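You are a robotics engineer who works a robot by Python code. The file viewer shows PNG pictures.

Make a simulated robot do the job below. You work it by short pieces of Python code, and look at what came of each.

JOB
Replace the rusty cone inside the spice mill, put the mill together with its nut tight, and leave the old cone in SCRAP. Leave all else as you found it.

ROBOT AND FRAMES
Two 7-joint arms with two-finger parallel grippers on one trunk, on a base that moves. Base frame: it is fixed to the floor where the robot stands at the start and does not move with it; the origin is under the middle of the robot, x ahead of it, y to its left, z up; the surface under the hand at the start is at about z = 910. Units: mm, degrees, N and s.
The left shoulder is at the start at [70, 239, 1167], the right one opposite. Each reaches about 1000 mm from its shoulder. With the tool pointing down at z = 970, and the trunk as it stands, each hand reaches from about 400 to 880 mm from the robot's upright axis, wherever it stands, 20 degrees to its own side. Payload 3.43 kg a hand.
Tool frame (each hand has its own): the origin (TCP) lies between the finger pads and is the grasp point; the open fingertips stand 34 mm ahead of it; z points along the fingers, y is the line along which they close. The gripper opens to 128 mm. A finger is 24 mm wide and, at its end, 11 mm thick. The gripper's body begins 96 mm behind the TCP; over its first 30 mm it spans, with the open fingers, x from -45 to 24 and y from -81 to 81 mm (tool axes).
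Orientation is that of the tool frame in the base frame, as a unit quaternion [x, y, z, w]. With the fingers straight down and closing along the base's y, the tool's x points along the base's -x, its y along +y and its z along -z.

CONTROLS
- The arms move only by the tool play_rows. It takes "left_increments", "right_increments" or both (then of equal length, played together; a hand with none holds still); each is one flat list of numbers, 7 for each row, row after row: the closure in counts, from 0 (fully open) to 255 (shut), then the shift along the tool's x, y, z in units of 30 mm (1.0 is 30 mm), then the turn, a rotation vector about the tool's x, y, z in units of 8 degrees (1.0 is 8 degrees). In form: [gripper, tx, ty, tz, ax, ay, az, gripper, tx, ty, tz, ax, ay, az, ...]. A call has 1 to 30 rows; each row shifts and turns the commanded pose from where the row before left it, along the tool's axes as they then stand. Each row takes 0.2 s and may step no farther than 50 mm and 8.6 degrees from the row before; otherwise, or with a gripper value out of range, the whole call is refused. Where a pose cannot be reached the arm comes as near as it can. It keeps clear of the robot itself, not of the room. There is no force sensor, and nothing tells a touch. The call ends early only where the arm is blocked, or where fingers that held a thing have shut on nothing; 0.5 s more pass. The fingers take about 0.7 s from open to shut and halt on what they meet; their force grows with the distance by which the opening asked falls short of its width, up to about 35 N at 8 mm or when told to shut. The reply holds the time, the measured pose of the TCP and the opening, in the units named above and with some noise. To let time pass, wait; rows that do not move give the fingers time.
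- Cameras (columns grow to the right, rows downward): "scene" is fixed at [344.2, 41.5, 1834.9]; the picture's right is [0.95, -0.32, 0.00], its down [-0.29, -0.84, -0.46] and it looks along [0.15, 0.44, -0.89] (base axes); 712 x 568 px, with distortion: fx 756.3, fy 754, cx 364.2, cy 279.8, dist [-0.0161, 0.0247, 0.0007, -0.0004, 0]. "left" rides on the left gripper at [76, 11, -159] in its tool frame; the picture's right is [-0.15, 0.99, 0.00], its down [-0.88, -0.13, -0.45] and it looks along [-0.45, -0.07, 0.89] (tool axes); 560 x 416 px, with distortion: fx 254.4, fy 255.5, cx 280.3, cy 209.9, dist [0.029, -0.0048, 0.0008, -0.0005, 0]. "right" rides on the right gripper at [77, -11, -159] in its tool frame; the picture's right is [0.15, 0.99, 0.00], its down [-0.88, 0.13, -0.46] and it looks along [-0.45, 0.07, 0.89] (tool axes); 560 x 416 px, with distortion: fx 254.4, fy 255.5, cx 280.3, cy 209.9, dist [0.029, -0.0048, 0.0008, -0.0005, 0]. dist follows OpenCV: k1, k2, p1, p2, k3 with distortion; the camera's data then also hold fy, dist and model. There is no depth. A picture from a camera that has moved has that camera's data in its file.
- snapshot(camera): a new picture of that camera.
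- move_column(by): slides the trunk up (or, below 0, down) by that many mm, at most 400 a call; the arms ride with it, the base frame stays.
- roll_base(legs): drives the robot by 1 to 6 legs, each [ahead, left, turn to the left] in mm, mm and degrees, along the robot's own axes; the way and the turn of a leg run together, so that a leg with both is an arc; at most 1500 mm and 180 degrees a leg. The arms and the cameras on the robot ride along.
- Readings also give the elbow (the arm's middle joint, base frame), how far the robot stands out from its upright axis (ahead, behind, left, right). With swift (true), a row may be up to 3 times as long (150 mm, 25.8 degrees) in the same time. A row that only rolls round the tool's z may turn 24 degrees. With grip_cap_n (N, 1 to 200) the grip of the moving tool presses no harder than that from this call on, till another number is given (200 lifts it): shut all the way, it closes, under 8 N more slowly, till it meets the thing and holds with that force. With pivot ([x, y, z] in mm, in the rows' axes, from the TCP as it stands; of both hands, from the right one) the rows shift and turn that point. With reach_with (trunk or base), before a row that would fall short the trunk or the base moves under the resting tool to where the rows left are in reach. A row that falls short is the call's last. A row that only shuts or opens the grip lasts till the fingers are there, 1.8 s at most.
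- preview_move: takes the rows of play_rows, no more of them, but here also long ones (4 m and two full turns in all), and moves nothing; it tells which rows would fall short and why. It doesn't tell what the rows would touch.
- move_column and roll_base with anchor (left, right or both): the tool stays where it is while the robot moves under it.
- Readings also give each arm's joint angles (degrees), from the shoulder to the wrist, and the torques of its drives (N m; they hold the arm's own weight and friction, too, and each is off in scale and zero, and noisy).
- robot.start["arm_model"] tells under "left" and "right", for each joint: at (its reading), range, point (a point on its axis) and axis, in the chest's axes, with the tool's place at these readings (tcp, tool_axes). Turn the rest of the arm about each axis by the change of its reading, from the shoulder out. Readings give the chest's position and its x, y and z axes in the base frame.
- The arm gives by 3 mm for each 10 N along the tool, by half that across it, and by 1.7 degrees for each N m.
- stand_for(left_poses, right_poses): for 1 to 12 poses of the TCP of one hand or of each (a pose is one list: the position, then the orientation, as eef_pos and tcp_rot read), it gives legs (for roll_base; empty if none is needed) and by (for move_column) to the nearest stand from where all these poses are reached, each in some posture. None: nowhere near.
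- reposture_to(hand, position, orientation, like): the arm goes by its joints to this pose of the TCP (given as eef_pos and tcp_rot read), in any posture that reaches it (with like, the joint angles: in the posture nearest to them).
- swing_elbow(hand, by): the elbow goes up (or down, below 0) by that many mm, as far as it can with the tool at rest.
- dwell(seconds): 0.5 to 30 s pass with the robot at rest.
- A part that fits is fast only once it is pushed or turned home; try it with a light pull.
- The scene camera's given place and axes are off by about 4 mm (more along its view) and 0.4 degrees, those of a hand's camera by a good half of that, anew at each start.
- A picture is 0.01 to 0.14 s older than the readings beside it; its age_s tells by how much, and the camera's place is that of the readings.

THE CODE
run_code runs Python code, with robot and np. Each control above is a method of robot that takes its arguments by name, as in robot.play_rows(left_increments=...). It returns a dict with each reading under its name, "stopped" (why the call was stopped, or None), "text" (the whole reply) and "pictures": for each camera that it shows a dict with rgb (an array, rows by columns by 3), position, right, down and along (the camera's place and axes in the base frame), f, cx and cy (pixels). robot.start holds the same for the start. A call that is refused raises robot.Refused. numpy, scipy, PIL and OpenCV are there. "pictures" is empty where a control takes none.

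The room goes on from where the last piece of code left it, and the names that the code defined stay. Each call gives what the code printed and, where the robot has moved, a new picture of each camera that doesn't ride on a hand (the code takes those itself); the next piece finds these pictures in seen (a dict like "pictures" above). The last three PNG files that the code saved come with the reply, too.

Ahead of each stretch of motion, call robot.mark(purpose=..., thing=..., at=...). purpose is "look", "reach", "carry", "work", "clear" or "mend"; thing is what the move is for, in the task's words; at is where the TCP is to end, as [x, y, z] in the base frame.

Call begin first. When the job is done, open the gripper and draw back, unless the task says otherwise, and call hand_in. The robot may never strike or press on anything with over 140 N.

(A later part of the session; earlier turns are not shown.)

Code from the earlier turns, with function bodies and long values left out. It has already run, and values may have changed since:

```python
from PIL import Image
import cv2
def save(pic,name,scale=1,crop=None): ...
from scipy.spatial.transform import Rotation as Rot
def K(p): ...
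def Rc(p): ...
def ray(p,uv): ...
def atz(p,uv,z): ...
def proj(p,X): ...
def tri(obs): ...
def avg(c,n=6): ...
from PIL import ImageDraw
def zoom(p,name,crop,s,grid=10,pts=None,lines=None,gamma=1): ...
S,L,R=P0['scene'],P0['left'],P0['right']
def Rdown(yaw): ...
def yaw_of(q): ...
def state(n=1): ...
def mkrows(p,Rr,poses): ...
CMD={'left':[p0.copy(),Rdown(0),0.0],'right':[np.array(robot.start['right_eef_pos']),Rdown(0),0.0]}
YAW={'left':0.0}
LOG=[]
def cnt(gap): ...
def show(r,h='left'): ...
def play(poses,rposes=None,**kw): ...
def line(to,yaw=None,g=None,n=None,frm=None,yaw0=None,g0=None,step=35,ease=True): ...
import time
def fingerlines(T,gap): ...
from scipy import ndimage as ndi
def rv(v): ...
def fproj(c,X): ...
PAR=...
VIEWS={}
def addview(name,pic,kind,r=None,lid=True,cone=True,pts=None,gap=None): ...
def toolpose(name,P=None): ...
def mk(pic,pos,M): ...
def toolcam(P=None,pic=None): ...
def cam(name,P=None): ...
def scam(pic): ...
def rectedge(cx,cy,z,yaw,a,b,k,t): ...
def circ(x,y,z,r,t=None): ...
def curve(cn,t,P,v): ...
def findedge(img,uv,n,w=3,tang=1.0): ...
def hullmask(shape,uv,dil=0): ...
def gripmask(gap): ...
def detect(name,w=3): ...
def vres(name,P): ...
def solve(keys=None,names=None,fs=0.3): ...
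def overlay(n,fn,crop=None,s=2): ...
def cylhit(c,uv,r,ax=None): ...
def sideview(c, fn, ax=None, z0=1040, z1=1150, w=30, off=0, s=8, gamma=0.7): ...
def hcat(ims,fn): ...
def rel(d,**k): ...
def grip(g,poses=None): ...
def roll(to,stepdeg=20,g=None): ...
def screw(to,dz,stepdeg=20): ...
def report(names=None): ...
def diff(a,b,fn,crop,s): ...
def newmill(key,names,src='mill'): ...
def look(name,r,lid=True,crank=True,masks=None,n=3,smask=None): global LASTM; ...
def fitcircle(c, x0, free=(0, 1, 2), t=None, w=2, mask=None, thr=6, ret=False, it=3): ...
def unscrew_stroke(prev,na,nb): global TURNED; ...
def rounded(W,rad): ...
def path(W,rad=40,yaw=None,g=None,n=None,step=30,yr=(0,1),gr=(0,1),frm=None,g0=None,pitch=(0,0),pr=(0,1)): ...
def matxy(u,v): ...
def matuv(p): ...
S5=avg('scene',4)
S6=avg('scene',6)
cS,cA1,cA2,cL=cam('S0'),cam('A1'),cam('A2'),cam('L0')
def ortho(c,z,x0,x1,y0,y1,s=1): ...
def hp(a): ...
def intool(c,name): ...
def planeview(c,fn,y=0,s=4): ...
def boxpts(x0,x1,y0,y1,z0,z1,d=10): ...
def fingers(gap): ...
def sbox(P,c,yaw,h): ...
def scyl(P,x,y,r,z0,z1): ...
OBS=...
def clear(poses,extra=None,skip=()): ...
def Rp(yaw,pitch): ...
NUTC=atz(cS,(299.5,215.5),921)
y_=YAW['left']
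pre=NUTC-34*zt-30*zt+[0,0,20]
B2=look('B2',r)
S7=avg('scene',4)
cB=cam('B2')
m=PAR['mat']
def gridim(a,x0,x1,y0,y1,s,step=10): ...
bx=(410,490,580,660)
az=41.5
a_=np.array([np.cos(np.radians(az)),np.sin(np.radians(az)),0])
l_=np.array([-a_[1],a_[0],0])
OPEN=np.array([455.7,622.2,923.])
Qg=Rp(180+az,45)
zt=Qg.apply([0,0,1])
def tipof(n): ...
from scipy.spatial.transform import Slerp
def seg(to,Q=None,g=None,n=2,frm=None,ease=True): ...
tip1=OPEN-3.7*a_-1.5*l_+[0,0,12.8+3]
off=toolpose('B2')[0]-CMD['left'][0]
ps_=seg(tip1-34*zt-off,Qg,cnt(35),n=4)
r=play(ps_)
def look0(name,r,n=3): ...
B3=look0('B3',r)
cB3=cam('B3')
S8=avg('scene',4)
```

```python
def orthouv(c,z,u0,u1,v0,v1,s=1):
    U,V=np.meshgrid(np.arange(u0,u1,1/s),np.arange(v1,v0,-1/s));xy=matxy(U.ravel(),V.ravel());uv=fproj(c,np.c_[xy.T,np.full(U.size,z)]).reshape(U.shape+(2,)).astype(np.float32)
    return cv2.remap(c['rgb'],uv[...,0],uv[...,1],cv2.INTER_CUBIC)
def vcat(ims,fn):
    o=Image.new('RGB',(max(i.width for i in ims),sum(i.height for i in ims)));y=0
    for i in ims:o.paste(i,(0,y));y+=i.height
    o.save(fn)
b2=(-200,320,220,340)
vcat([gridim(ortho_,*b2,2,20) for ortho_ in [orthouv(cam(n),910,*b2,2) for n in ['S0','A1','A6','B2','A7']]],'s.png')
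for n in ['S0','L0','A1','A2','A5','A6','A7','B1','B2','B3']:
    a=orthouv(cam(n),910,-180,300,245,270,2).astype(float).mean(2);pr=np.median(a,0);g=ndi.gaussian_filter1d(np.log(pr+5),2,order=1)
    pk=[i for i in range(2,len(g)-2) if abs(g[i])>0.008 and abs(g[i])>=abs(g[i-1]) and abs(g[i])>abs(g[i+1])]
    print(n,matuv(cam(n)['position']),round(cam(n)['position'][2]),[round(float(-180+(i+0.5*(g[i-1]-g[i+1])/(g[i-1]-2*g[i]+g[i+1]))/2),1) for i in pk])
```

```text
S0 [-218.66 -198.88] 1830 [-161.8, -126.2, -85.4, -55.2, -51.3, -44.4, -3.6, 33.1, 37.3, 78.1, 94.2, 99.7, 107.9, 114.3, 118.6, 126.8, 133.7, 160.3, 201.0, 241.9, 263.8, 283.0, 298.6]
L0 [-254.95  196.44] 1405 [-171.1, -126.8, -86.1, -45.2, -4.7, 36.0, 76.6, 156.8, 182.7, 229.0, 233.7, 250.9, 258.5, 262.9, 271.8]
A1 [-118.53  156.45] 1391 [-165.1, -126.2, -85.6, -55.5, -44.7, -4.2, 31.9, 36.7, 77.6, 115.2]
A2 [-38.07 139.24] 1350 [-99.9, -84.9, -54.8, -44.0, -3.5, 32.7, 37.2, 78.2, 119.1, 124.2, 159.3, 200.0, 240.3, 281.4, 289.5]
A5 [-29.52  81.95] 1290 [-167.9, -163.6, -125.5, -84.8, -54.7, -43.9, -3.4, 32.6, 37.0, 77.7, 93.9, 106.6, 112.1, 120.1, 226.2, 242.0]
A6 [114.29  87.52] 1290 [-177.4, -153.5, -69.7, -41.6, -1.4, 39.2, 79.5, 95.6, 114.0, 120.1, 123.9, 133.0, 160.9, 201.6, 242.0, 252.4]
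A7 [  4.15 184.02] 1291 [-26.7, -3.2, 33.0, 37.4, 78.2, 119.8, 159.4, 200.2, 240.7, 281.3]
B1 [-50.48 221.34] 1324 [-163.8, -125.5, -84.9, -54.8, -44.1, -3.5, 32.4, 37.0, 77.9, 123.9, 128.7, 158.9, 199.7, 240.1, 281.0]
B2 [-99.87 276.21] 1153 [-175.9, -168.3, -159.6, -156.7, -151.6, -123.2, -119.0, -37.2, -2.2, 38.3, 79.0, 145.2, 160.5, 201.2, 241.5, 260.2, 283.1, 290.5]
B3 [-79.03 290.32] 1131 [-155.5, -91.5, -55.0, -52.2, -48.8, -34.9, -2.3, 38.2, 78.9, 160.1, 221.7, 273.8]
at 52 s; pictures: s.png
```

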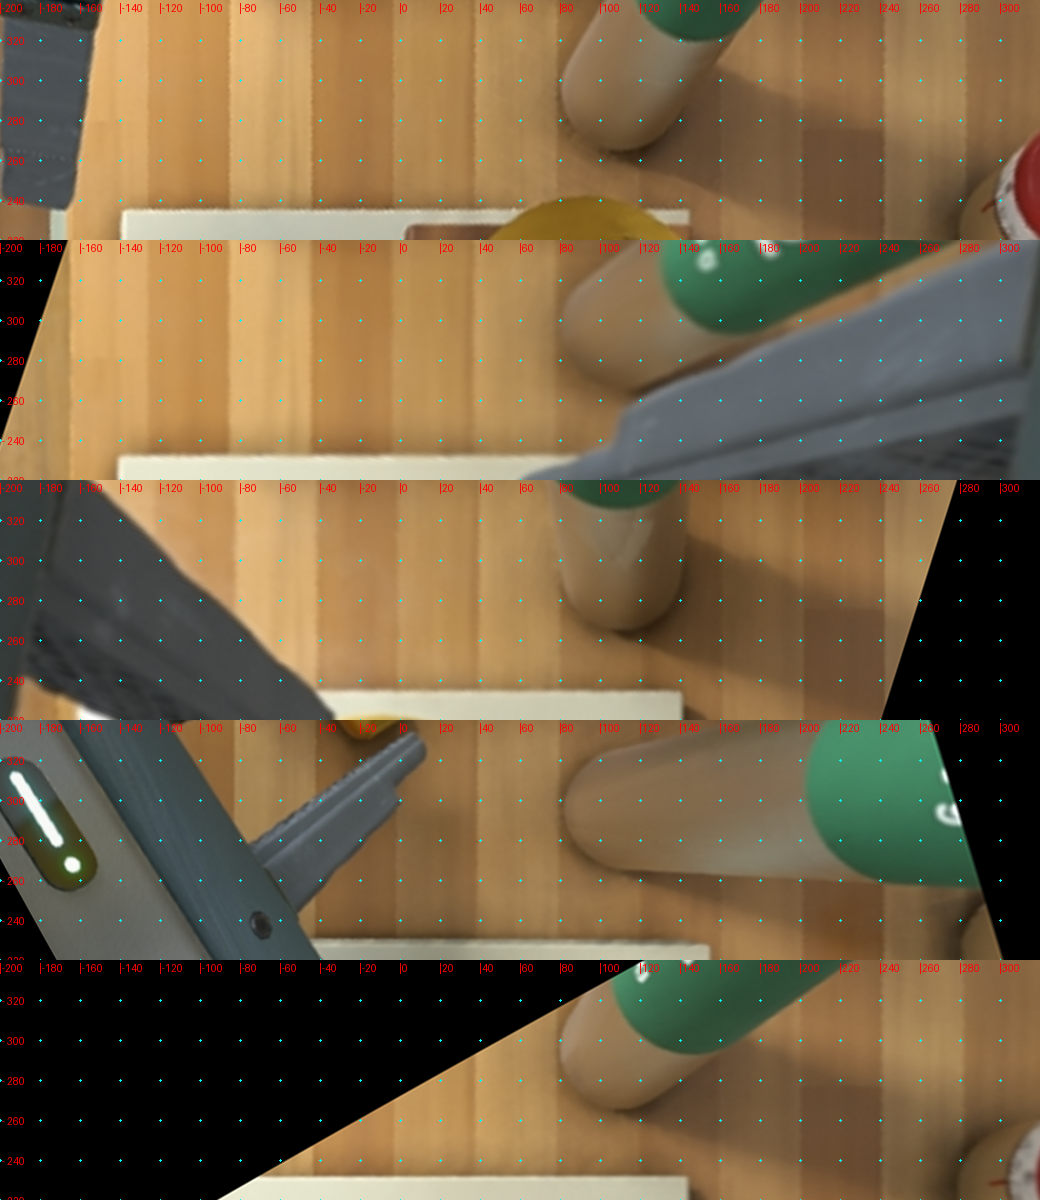

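```python
PAR['plank']=np.array([-3.3,40.8,908.5,9.85]); MAT0=PAR['mat'].copy()
_curve=curve
def curve(cn,t,P,v):
    if cn[0]=='plank':
        q=P['plank'];u=q[0]+q[1]*cn[1];vv=-400+900*t;c,s=np.cos(np.radians(q[3])),np.sin(np.radians(q[3]))
        return np.c_[MAT0[0]+c*u-s*vv,MAT0[1]+s*u+c*vv,np.full(len(t),q[2])]
    return _curve(cn,t,P,v)
_detect=detect
OCC=[OBS[k] for k in['millbox','hopper','shaft','knob','co2','carafe','sodacol','tray']]+[lambda P:sbox(P,np.array([490,700,915]),9.8,np.array([122,72,12])),lambda P:sbox(P,np.r_[MAT0[:2],914],9.85,np.array([143,233,6])),lambda P:scyl(P,447,616,20,908,936)]
def visible(c,X,occ=None,m=5):
    o=c['position'];ok=np.ones(len(X),bool)
    for s in np.linspace(0,.8,50):
        P=X+(o-X)*s*min(1,400/(o[2]-900))
        for f in occ or OCC: ok&=f(P)>m
    return ok
def detect(name,w=3):
    _detect(name,w);v=VIEWS[name];c=cam(name);img=v['pic']['rgb'].astype(float);sh=img.shape[:2]
    cu=matuv(c['position']);H=c['position'][2]-920
    outside={0:-cu[1]-231,1:cu[0]-141,2:cu[1]-231,3:-cu[0]-141}
    v['edges']=[e for e in v['edges'] if not(e[0][0]=='mat' and outside[e[0][1]]/H>0.02)]
    mask=gripmask(v['gap']) if v['kind']=='left' else np.zeros(sh,bool)
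    for poly in v['masks']: mask|=hullmask(sh,np.array(poly),2)
    for k in range(-3,8):
        t=np.linspace(0.1,.82,70);X=curve(('plank',k),t,PAR,v);uv=fproj(c,X)
        ok=(uv[:,0]>5)&(uv[:,0]<sh[1]-6)&(uv[:,1]>5)&(uv[:,1]<sh[0]-6)&((X-c['position'])@c['along']>0.55*np.linalg.norm(X-c['position'],axis=1))&visible(c,X)
        ii=np.round(uv).astype(int);ok[ok]&=~mask[ii[ok,1],ii[ok,0]]
        if ok.sum()<3: continue
        d=fproj(c,curve(('plank',k),t+1e-3,PAR,v))-uv;d/=np.linalg.norm(d,axis=1)[:,None];nn=np.c_[-d[:,1],d[:,0]]
        q,g,good=findedge(img,uv[ok],nn[ok],w,2);good&=g>5
        if good.sum()>2: v['edges'].append((('plank',k),t[ok][good],q[good],nn[ok][good]))
names=['S0','R0','L0','A1','A2','A3','A4','A5','A6','S1','A7','A9','A17','B1','B2','B3']
VIEWS['B3']['mill']='mB2'
keys=['mount','scene','mat','mill','top','lid','fing','cone','dknob','plank']+[n for n in names if n in PAR]+['m5','m6','mA7','mA9','mA17','mB1']
t=time.time()
for w,fs in [(3,.6),(2,.3)]:
    for n in names: detect(n,w)
    sd=solve(keys,names,fs)
print(time.time()-t);report(names);print(PAR['plank'],sd['plank'],PAR['cone'],tipof('B3'))
overlay('B2','l.png',(0,0,560,280),2);overlay('A6','r.png',(0,0,560,280),2)
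hcat([gridim(ortho(cam(n),PAR['plank'][2]+13,*bx,9),*bx,9) for n in ['B2','B3']],'s.png')
```

```text
63.27314352989197
mount [ 0.86  2.63 -0.28 -0.13 -0.03  0.04] [0.24 0.17 0.35 0.03 0.04 0.07]
scene [ 1.95  6.16 -5.96 -0.23  0.01 -0.2 ] [0.86 1.23 1.2  0.07 0.04 0.08]
mill [545.8  399.81   9.79] [0.22 0.19 0.13]
mat [525.79 279.87 922.44   9.78 279.53 459.53] [0.28 0.31 0.71 0.07 0.48 0.79]
lid [1064.74   53.08] [0.52 0.1 ]
top [1020.31   62.33] [0.69 0.15]
fing [11.45 11.9 ] [0.33 0.23]
L0 [ 317.98  415.82 1245.9 ] off [0.98 0.52 0.8 ] tilt [-0.02 -0.08] 0.0 corr [ 0.41  0.19  0.19  0.03 -0.01  0.04] 0.071
A1 [ 459.01  400.62 1231.28] off [-0.99 -3.38  3.28] tilt [-0.1   0.09] 0.1 corr [ 0.15  0.34 -1.05 -0.02 -0.01  0.02] 0.079
A2 [ 540.61  397.39 1190.9 ] off [-2.39 -0.61  5.9 ] tilt [-0.22  0.16] 0.1 corr [-0.62 -0.11  0.85 -0.1   0.01  0.06] 0.063
A3 [ 547.28  398.94 1138.76] off [-1.21 -1.45  4.39] tilt [-0.05  0.02] -14.6 corr [-0.01 -0.07  0.9   0.09  0.05  0.09] 0.069
A4 [ 546.14  399.87 1131.01] off [-1.34 -1.22  4.28] tilt [ 0.02 -0.04] -14.7 corr [ 0.36  0.61 -0.05  0.05 -0.01 -0.  ] 0.058
A5 [ 546.26  399.9  1131.31] off [-1.22 -1.19  4.58] tilt [-0.09  0.02] 44.8 corr [-0.36  0.06 -0.44  0.03  0.02 -0.08] 0.055
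A6 [ 545.63  399.06 1131.42] off [-1.85 -2.04  3.39] tilt [-0.2  -0.03] 179.7 corr [ 0.59 -1.23  0.24  0.06 -0.01 -0.16] 0.079
A7 [ 546.71  399.33 1131.91] off [-0.77 -1.76  3.28] tilt [ 0.14 -0.22] -42.3 corr [ 0.08  0.64  0.4  -0.03 -0.01 -0.24] 0.063
A9 [ 547.19  400.09 1130.67] off [-0.29 -1.    2.75] tilt [-0.19 -0.27] -9.6 corr [-0.18 -0.67 -0.1  -0.03 -0.01  0.3 ] 0.062
A17 [ 546.55  400.71 1139.56] off [-0.35 -0.09  1.68] tilt [-0.15 -0.29] -42.3 corr [-0.04 -0.21 -1.23 -0.03  0.04 -0.1 ] 0.063
B1 [ 476.41  421.35 1164.39] off [0.17 0.13 0.11] tilt [-0.17 -0.02] -50.2 corr [-0.13 -0.13  0.43 -0.01 -0.05  0.02] 0.059
B2 [413.6  583.87 986.59] off [ 0.89 -0.36  0.34] tilt [29.94 27.51] -137.2 corr [-0.7  -0.12  0.   -0.03 -0.01  0.03] 0.075
B3 [432.36 600.72 963.83] off [-1.97 -2.22  1.32] tilt [30.34 26.89] -138.5 corr [-0.36 -0.06 -0.08 -0.02 -0.01  0.01] 0.072
[ -2.74  40.92 907.64   9.78] [0.27 0.07 0.69 0.07] [444.85 162.01 963.52] [450.36 616.68 939.8 ]
at 52 s; pictures: l.png, r.png, s.png
```

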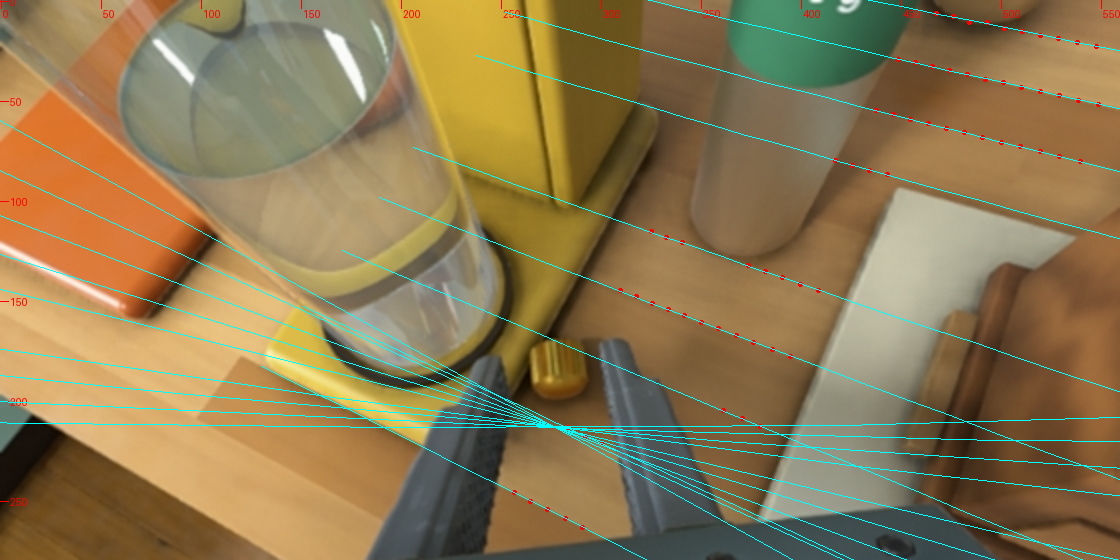

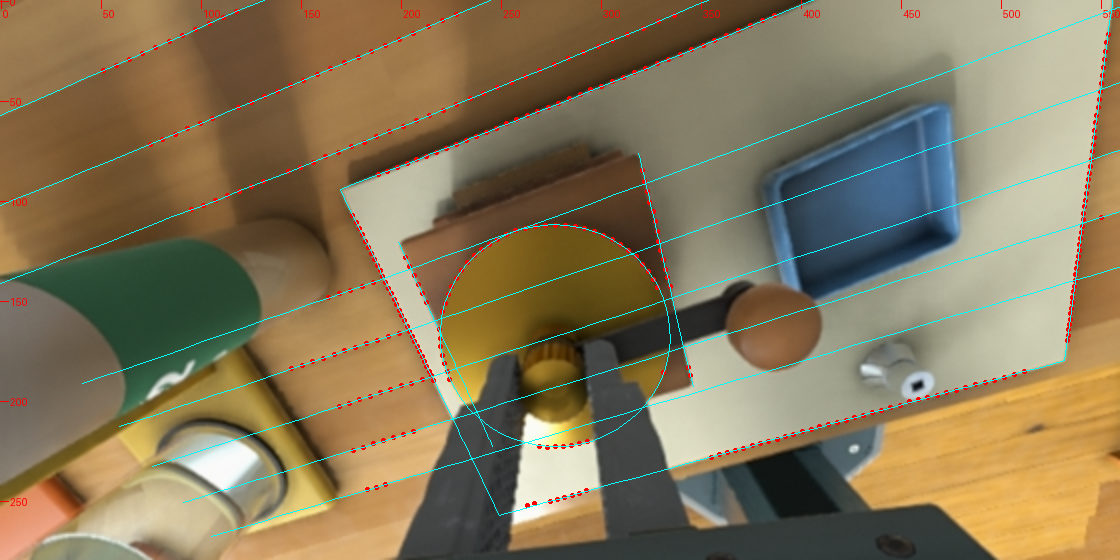

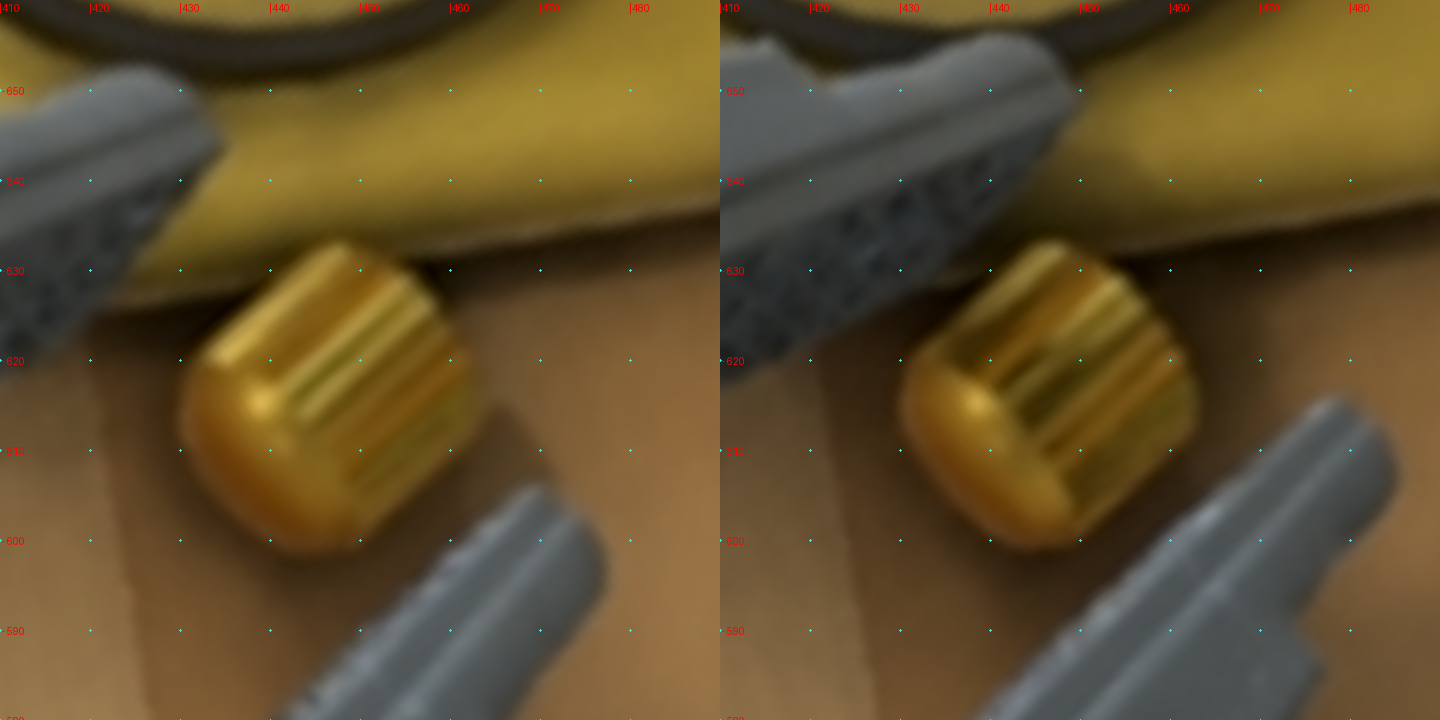

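```python
p=CMD['left'][0]
ps_=seg(p+3.5*a_+[0,0,-5.5],n=2)
ps_=seg(ps_[-1][1]-25*l_+[0,0,-1],n=6,frm=ps_)
r=play(ps_)
B4=look0('B4',r);cB4=cam('B4')
zoom(B4,'l.png',(215,125,335,235),9,gamma=.8)
bx=(420,500,560,640)
hcat([gridim(ortho(c,922,*bx,9),*bx,9) for c in [cB4,scam(avg('scene',3))]],'s.png')
```

```text
t 54.2 stop None pos [451.0, 588.9, 961.9] cmd [453.52 586.53 956.  ] yaw -137.81 tilt [29.84 28.37] gap 35.7
   j [8.7, 106.0, -29.1, 137.8, -143.5, 70.8, 104.7] tq [3.19, 9.62, 5.3, 2.88, 1.11, -4.3, 0.51] elbow [83.0, 655.5, 1270.5] chest [1.1, 2.9, 1166.9]
B4 tool [451.46 589.31 962.12] off [-2.06  2.78  6.12] tip [469.17 606.15 938.48]
at 54 s; pictures: scene, l.png, s.png
```

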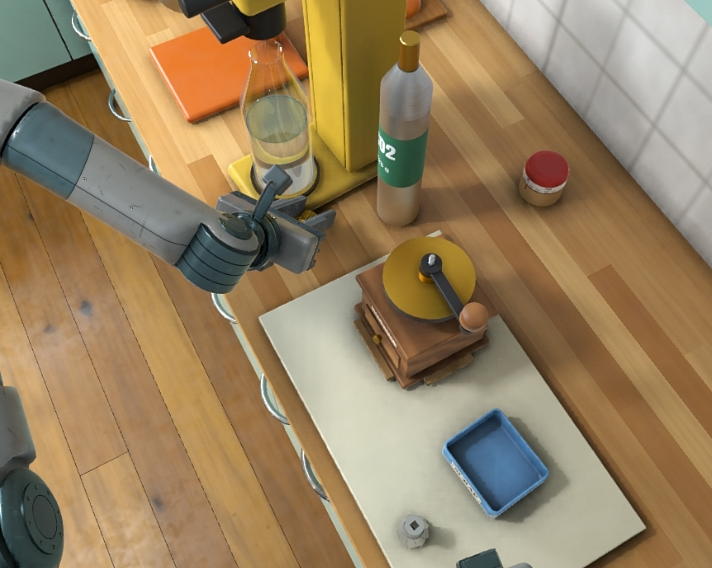

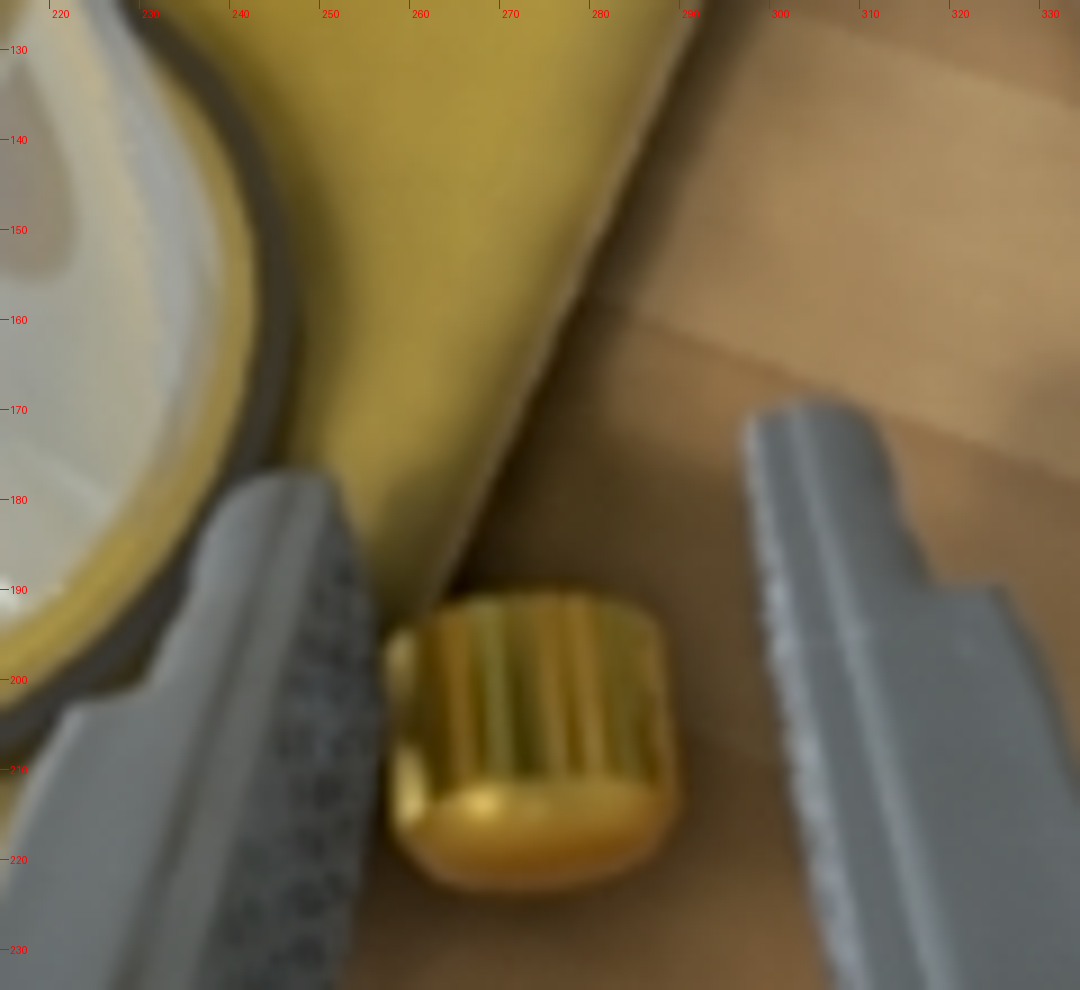

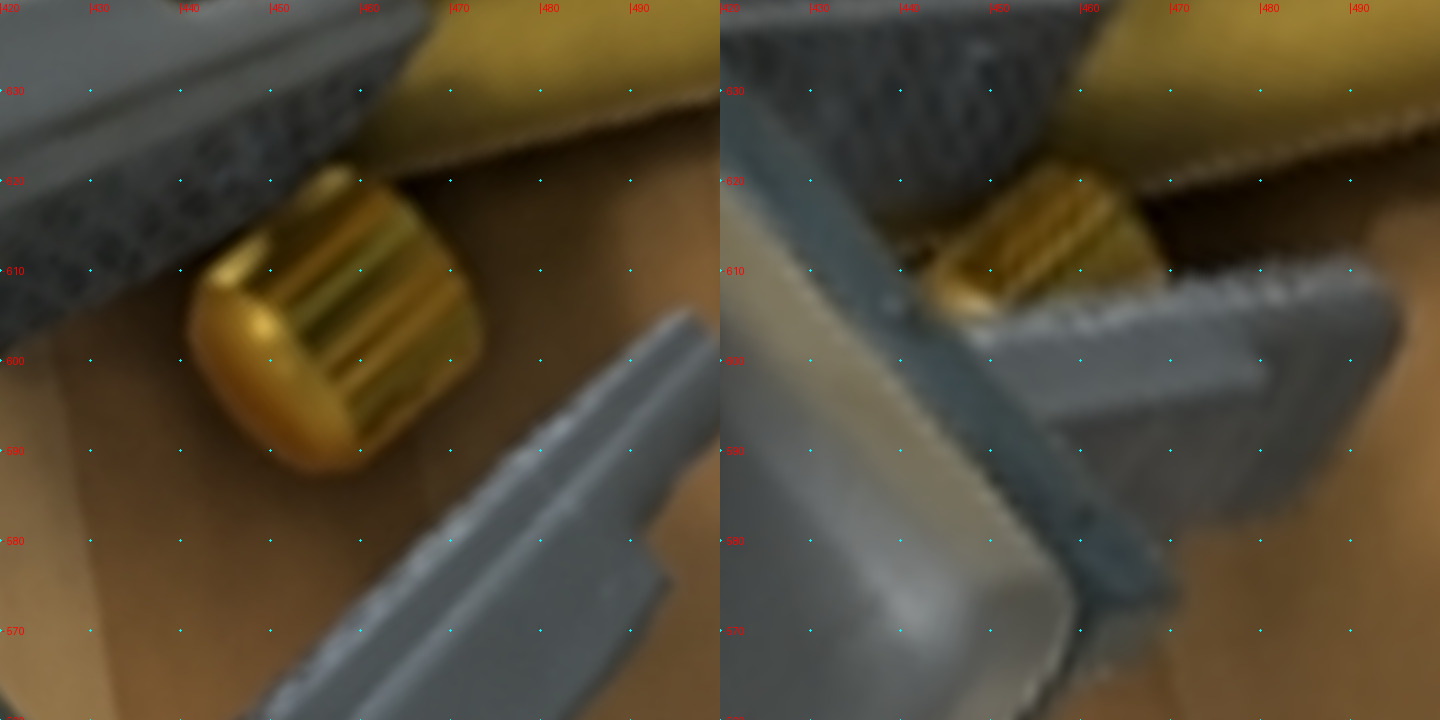

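```python
S9=avg('scene',4);cS=cam('S0');c9=scam(S9)
def track(a,b,uv,h=9,sr=25):
    u,v=uv;T=a['rgb'][v-h:v+h+1,u-h:u+h+1];v0=max(v-h-sr,0);W=b['rgb'][v0:v+h+sr+1,u-h-sr:u+h+sr+1]
    M=cv2.matchTemplate(cv2.resize(W,None,fx=4,fy=4,interpolation=cv2.INTER_CUBIC),cv2.resize(T,None,fx=4,fy=4,interpolation=cv2.INTER_CUBIC),cv2.TM_CCOEFF_NORMED);_,mx,_,loc=cv2.minMaxLoc(M)
    return np.array([u-sr+loc[0]/4,v0+h+loc[1]/4]),round(mx,2)
def sodashift(P):
    for nm,uv,z in [('column foot',(339,168),928),('water',(265,135),1052),('neck',(253,50),1178),('lever',(207,30),1230),('co2',(409,42),1240)]:
        q,s=track(S,P,uv);print(nm,q-uv,s,atz(cS,uv,z),atz(cS,q,z)-atz(cS,uv,z))
sodashift(S9)
hcat([Image.fromarray(p['rgb']).crop((180,0,440,260)).resize((780,780),Image.BICUBIC) for p in [S8,S9]],'s.png')
```

```text
column foot [10.   -0.75] 0.96 [523.4  670.53 928.  ] [14.14 -3.46  0.  ]
water [10.75  3.25] 0.93 [ 425.36  664.91 1052.  ] [11.61 -9.52  0.  ]
neck [11.5   3.25] 0.88 [ 432.39  687.65 1178.  ] [11.16 -9.14  0.  ]
lever [16.  6.] 0.96 [ 386.26  680.62 1230.  ] [ 14.14 -14.15   0.  ]
co2 [0. 0.] 0.98 [ 581.69  584.47 1240.  ] [0. 0. 0.]
at 54 s; pictures: s.png
```

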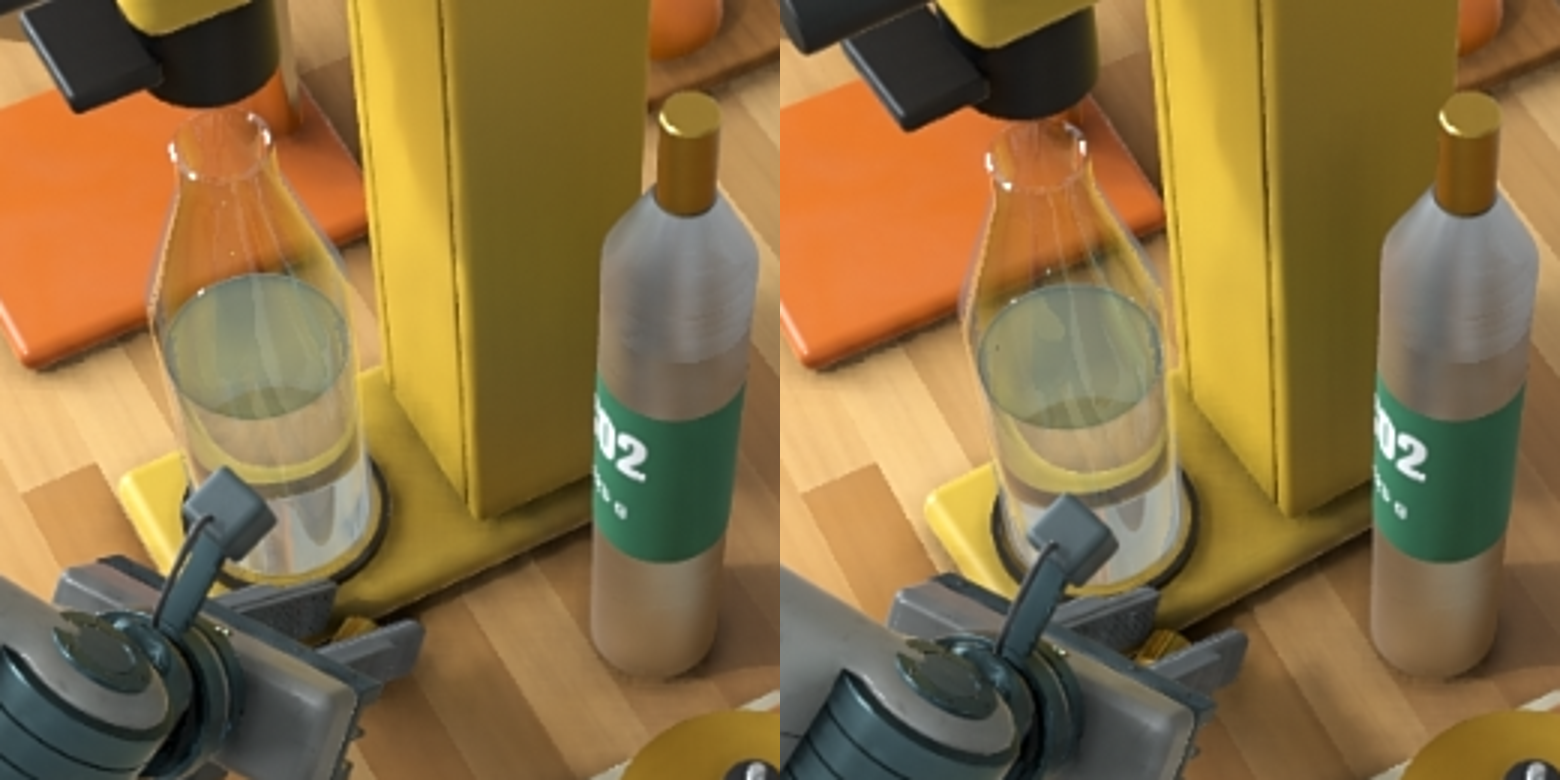

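```python
p=CMD['left'][0]
d=np.array([-19.5,13.5,0])-10*l_;print(d)
robot.mark(purpose='mend',thing='soda maker',at=[float(x) for x in p+d+[0,0,5]])
r=play(seg(p+d,g=cnt(56),n=6))
B5=look0('B5',r);cB5=cam('B5');S10=avg('scene',3);sodashift(S10)
zoom(B5,'l.png',(205,125,345,245),8,gamma=.8)
hcat([gridim(ortho(c,922,*bx,9),*bx,9) for c in [cB5,scam(S10)]],'s.png')
```

```text
[-12.87   6.01   0.  ]
t 55.8 stop None pos [444.6, 590.5, 963.5] cmd [440.64 592.54 956.  ] yaw -139.47 tilt [31.62 26.86] gap 54.2
   j [11.9, 109.5, -35.6, 138.6, -146.6, 64.6, 107.8] tq [-0.4, 15.3, -2.89, -1.16, 3.19, 1.92, 0.53] elbow [72.8, 650.4, 1295.8] chest [4.4, -0.5, 1166.9]
B5 tool [444.94 589.76 963.79] off [ 4.3  -2.77  7.78] tip [463.7  605.68 940.32]
column foot [ 6.   -1.25] 0.97 [523.4  670.53 928.  ] [ 8.93 -0.72  0.  ]
water [6.75 0.75] 0.95 [ 425.36  664.91 1052.  ] [ 7.86 -3.98  0.  ]
neck [7.5 1. ] 0.92 [ 432.39  687.65 1178.  ] [ 7.75 -4.3   0.  ]
lever [9.5 2. ] 0.97 [ 386.26  680.62 1230.  ] [ 8.96 -6.19  0.  ]
co2 [0. 0.] 0.98 [ 581.69  584.47 1240.  ] [0. 0. 0.]
at 56 s; pictures: scene, l.png, s.png
```

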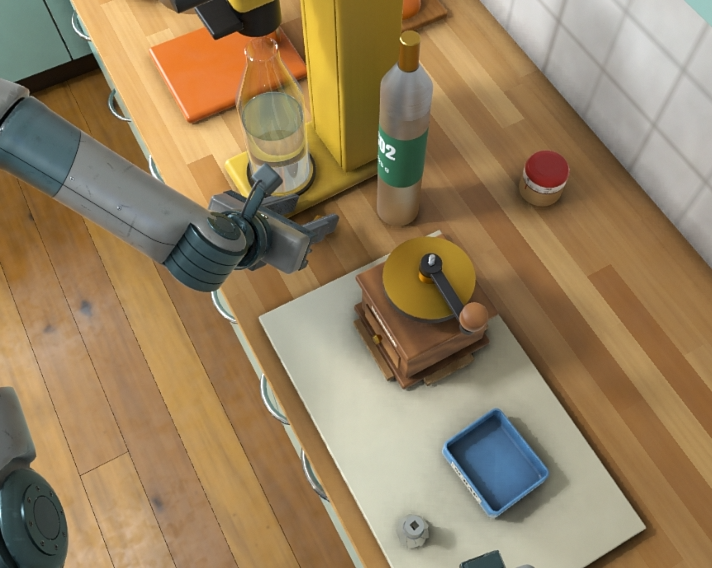

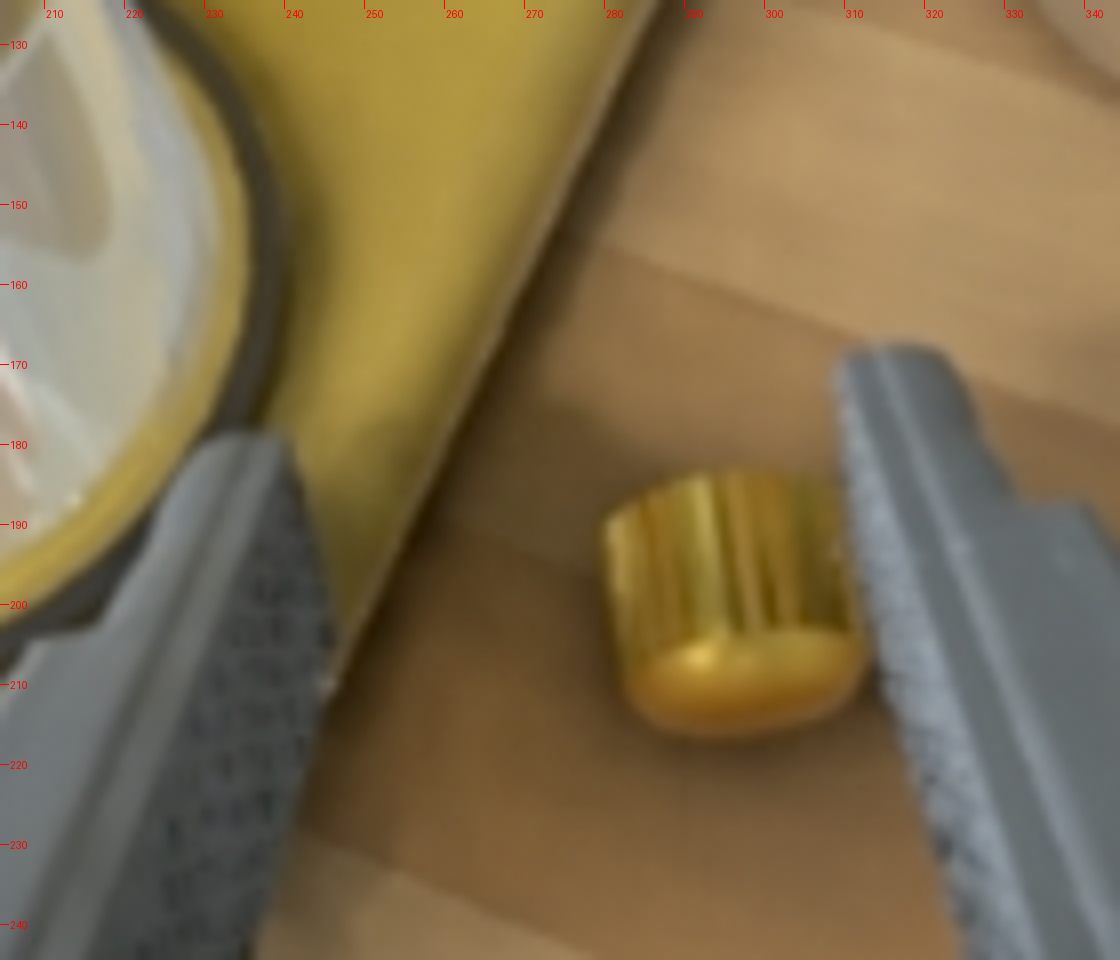

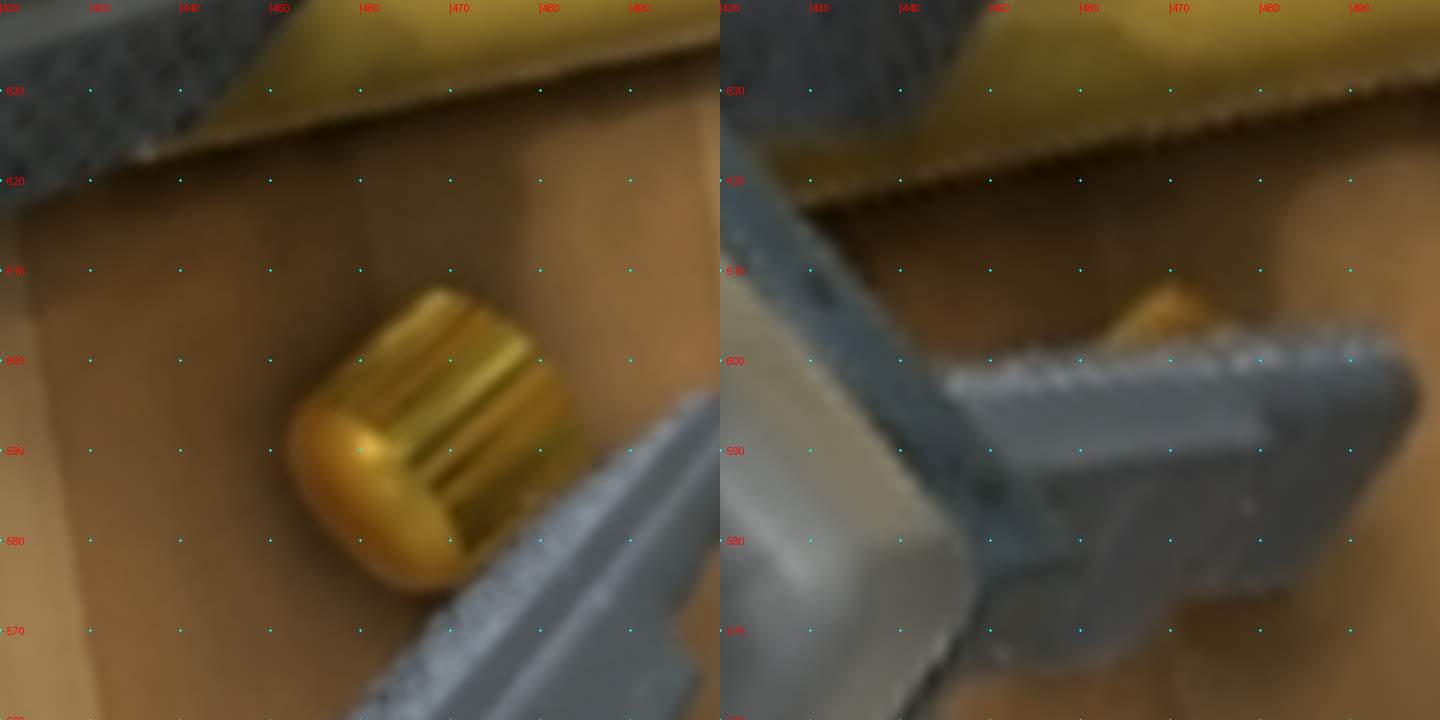

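```python
idx=[i for i,q in enumerate(LOG) if q['stopped']][0]
print([list(q['pictures']) for q in LOG[idx-1:idx+1]])
pa,pb=LOG[idx-1]['pictures'],LOG[idx]['pictures']
if 'scene' in pa:
    diff(pa['scene'],pb['scene'],'s.png',(280,190,505,395),5); save(pb['scene'],'r.png',3,(250,150,520,400))
hcat([Image.fromarray(VIEWS[n]['pic']['rgb']).crop((245,150,310,225)).resize((520,600),Image.BICUBIC) for n in ['A15','A16','A17']],'l.png')
cb=cam('B1');print('stud top',tri([(scam(S5),(431.8,256.3)),(cb,(327.8,230.3))]))
```

```text
[[], []]
stud top (array([ 546.7 ,  400.79, 1109.4 ]), [array([ 0.1, -0. ]), array([-0.1, -0. ])])
at 56 s; pictures: l.png
```

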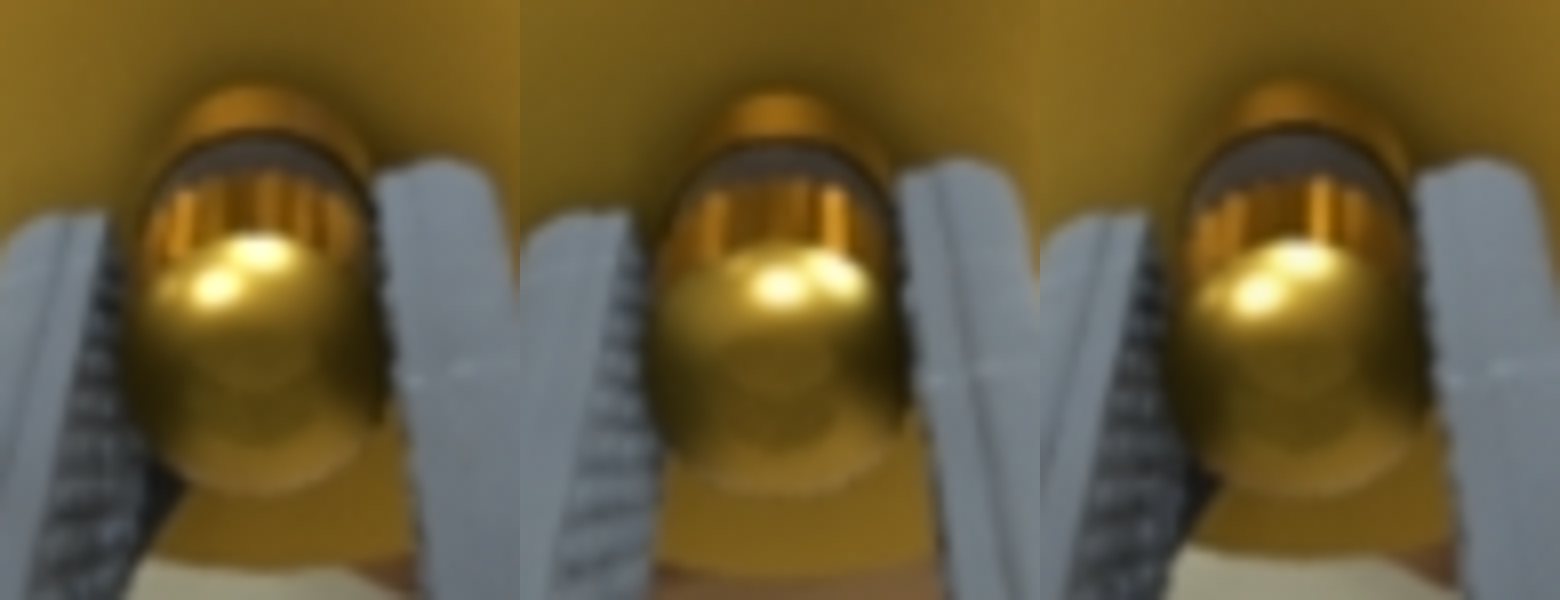

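```python
OPEN=np.array([477.5,598.5,922.]);tipg=OPEN-8*a_
robot.mark(purpose='mend',thing='nut',at=[float(x) for x in tipg-34*zt])
pm=toolpose('B5')[0]
ps_=seg(pm-1.5*l_+[0,0,3],g=cnt(54),n=2)
ps_=seg(tipg-34*zt+[0,0,19],g=cnt(40),n=4,frm=ps_)
ps_=seg(tipg-34*zt+[0,0,7],n=2,frm=ps_)
for g,q,Q in ps_: print(round(128*(1-g/255),1),q,(q+34*zt-OPEN)@l_)
r=play(ps_)
B6=look0('B6',r);cB6=cam('B6');S11=avg('scene',3)
zoom(B6,'l.png',(205,125,345,245),8,gamma=.8)
bx=(430,510,550,630)
hcat([gridim(ortho(c,922,*bx,9),*bx,9) for c in [cB6,scam(S11)]],'s.png');print(tipg)
```

```text
55.0 [443.29 590.59 961.4 ] 16.743197736793235
54.0 [445.94 588.64 966.79] 13.529687643688263
50.5 [447.44 586.39 966.44] 10.847788247352108
47.0 [449.72 582.96 965.91] 6.764843821844168
43.5 [452.   579.52 965.39] 2.68189939633619
40.0 [453.5  577.27 965.04] 3.421548755722268e-14
40.0 [453.5  577.27 959.04] 3.421548755722268e-14
40.0 [453.5  577.27 953.04] 3.421548755722268e-14
t 57.8 stop None pos [452.7, 576.8, 954.4] cmd [453.5  577.27 953.04] yaw -138.55 tilt [30.56 26.85] gap 39.7
   j [8.2, 104.8, -28.5, 138.8, -144.0, 71.0, 105.6] tq [7.03, 17.66, 7.55, -1.21, -0.8, 0.34, 0.17] elbow [86.6, 654.8, 1265.2] chest [3.5, 2.8, 1166.4]
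B6 tool [453.34 576.44 954.72] off [-0.16 -0.82  1.67] tip [471.44 592.41 930.76]
[471.51 593.2  922.  ]
at 58 s; pictures: scene, l.png, s.png
```

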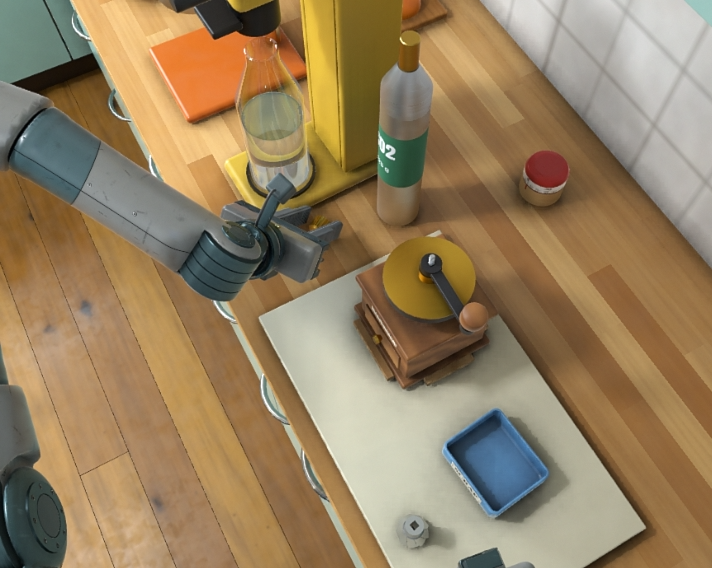

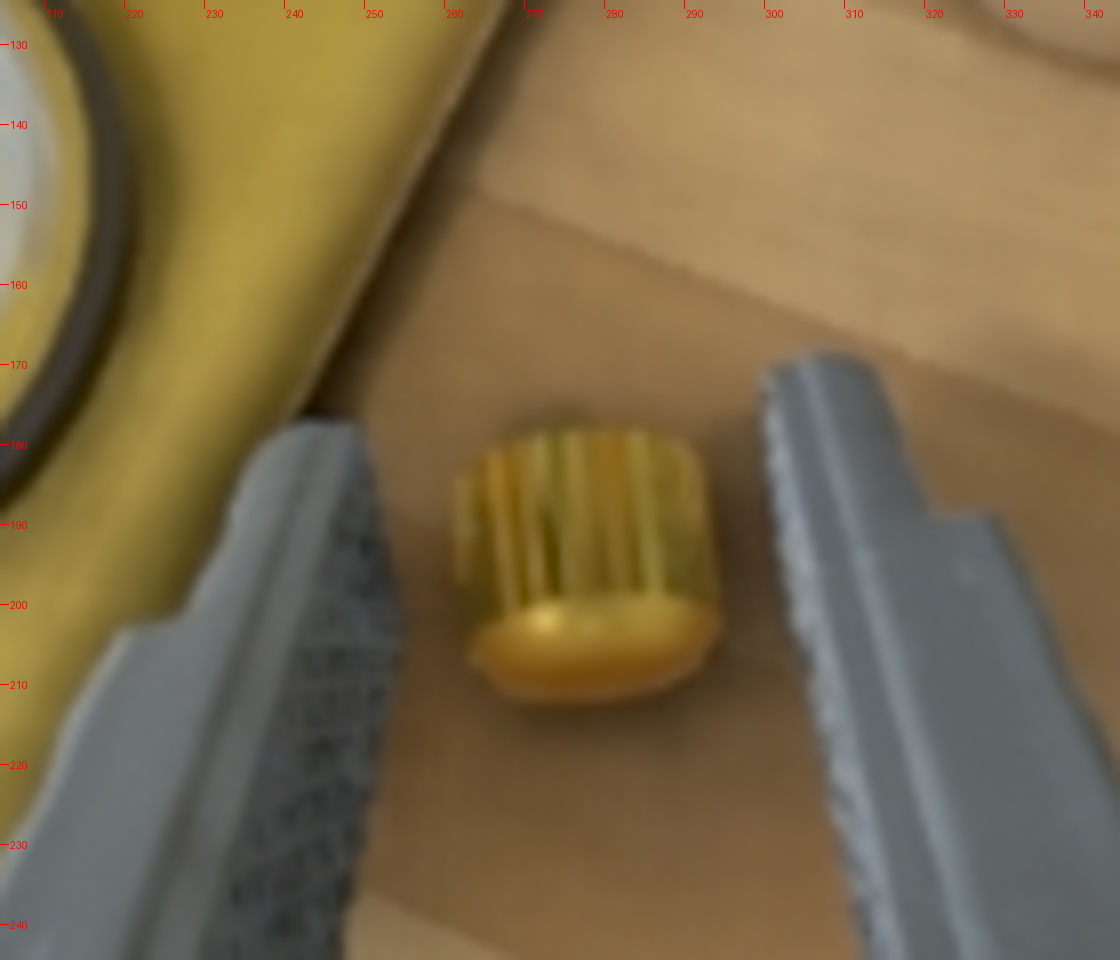

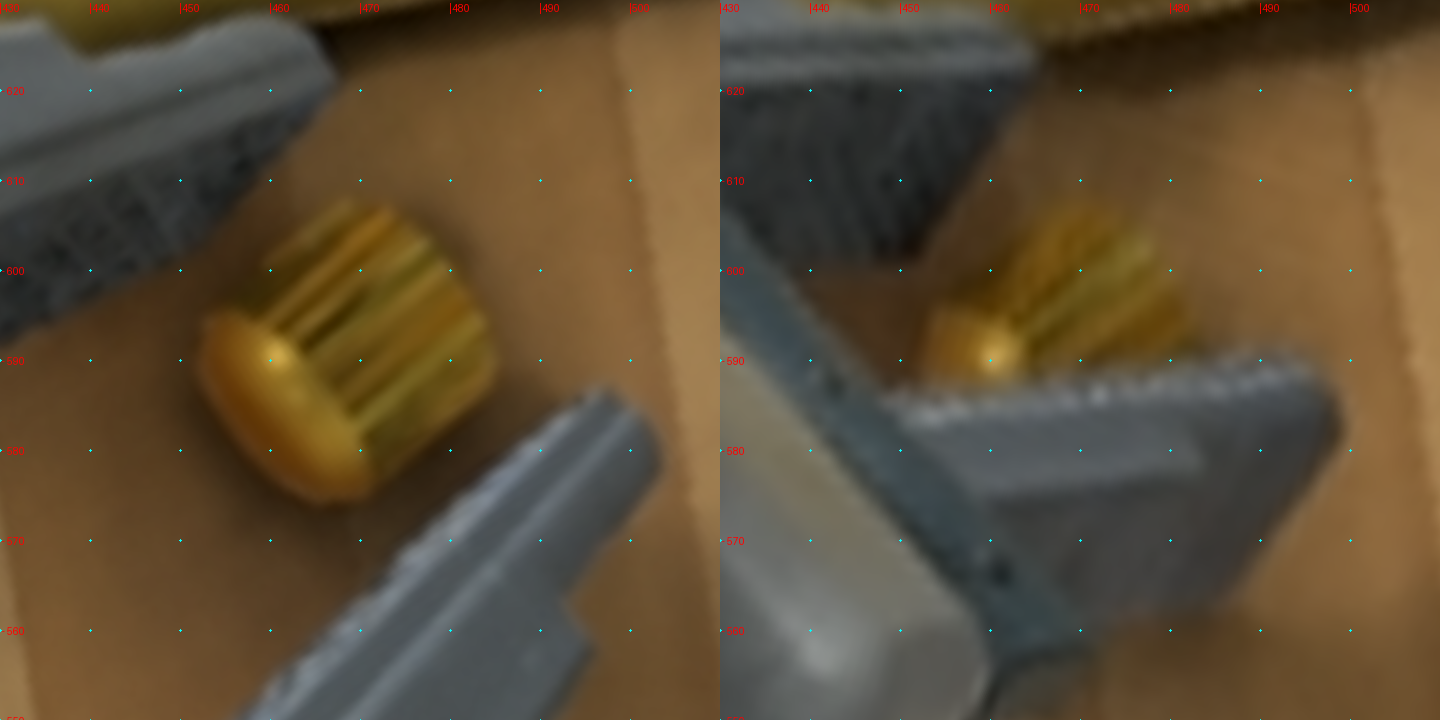

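```python
ps_=grip(255,seg(CMD['left'][0]+0.7*a_+[0,0,-9.5],g=cnt(35),n=2))
ps_=seg(ps_[-1][1]+[0,0,35],n=4,frm=ps_)
r=play(ps_,grip_cap_n=18)
B7=look0('B7',r);cB7=cam('B7')
zoom(B7,'l.png',(225,135,325,235),10,gamma=.8)
def nutlines(T,o,ax,L=19,R=13):
    ax=np.array(ax,float);e1=np.array([0,1,0.]);e1-=ax*(ax@e1);e1/=np.linalg.norm(e1);e2=np.cross(ax,e1);t=np.linspace(0,2*np.pi,40)[:,None]
    return [fproj(T,np.array(o)-ax*s+R*(np.cos(t)*e1+np.sin(t)*e2)) for s in(0,L)]
axn=np.array([1,0,1])/2**.5
zoom(B7,'r.png',(225,135,325,235),10,gamma=.8,lines=nutlines(toolcam(),np.array([0,0,34])+7*axn,axn))
```

```text
t 60.7 stop None pos [452.9, 578.4, 977.3] cmd [454.03 577.73 978.54] yaw -138.45 tilt [30.28 26.79] gap 25.7
   j [9.3, 107.6, -26.9, 138.8, -139.7, 69.7, 104.5] tq [7.57, 18.28, 8.2, -1.66, -0.76, 0.32, 0.08] elbow [79.6, 651.3, 1284.5] chest [4.3, 2.2, 1165.3]
B7 tool [453.76 577.12 978.02] off [-0.26 -0.62 -0.52] tip [471.77 592.99 953.95]
at 61 s; pictures: scene, l.png, r.png
```

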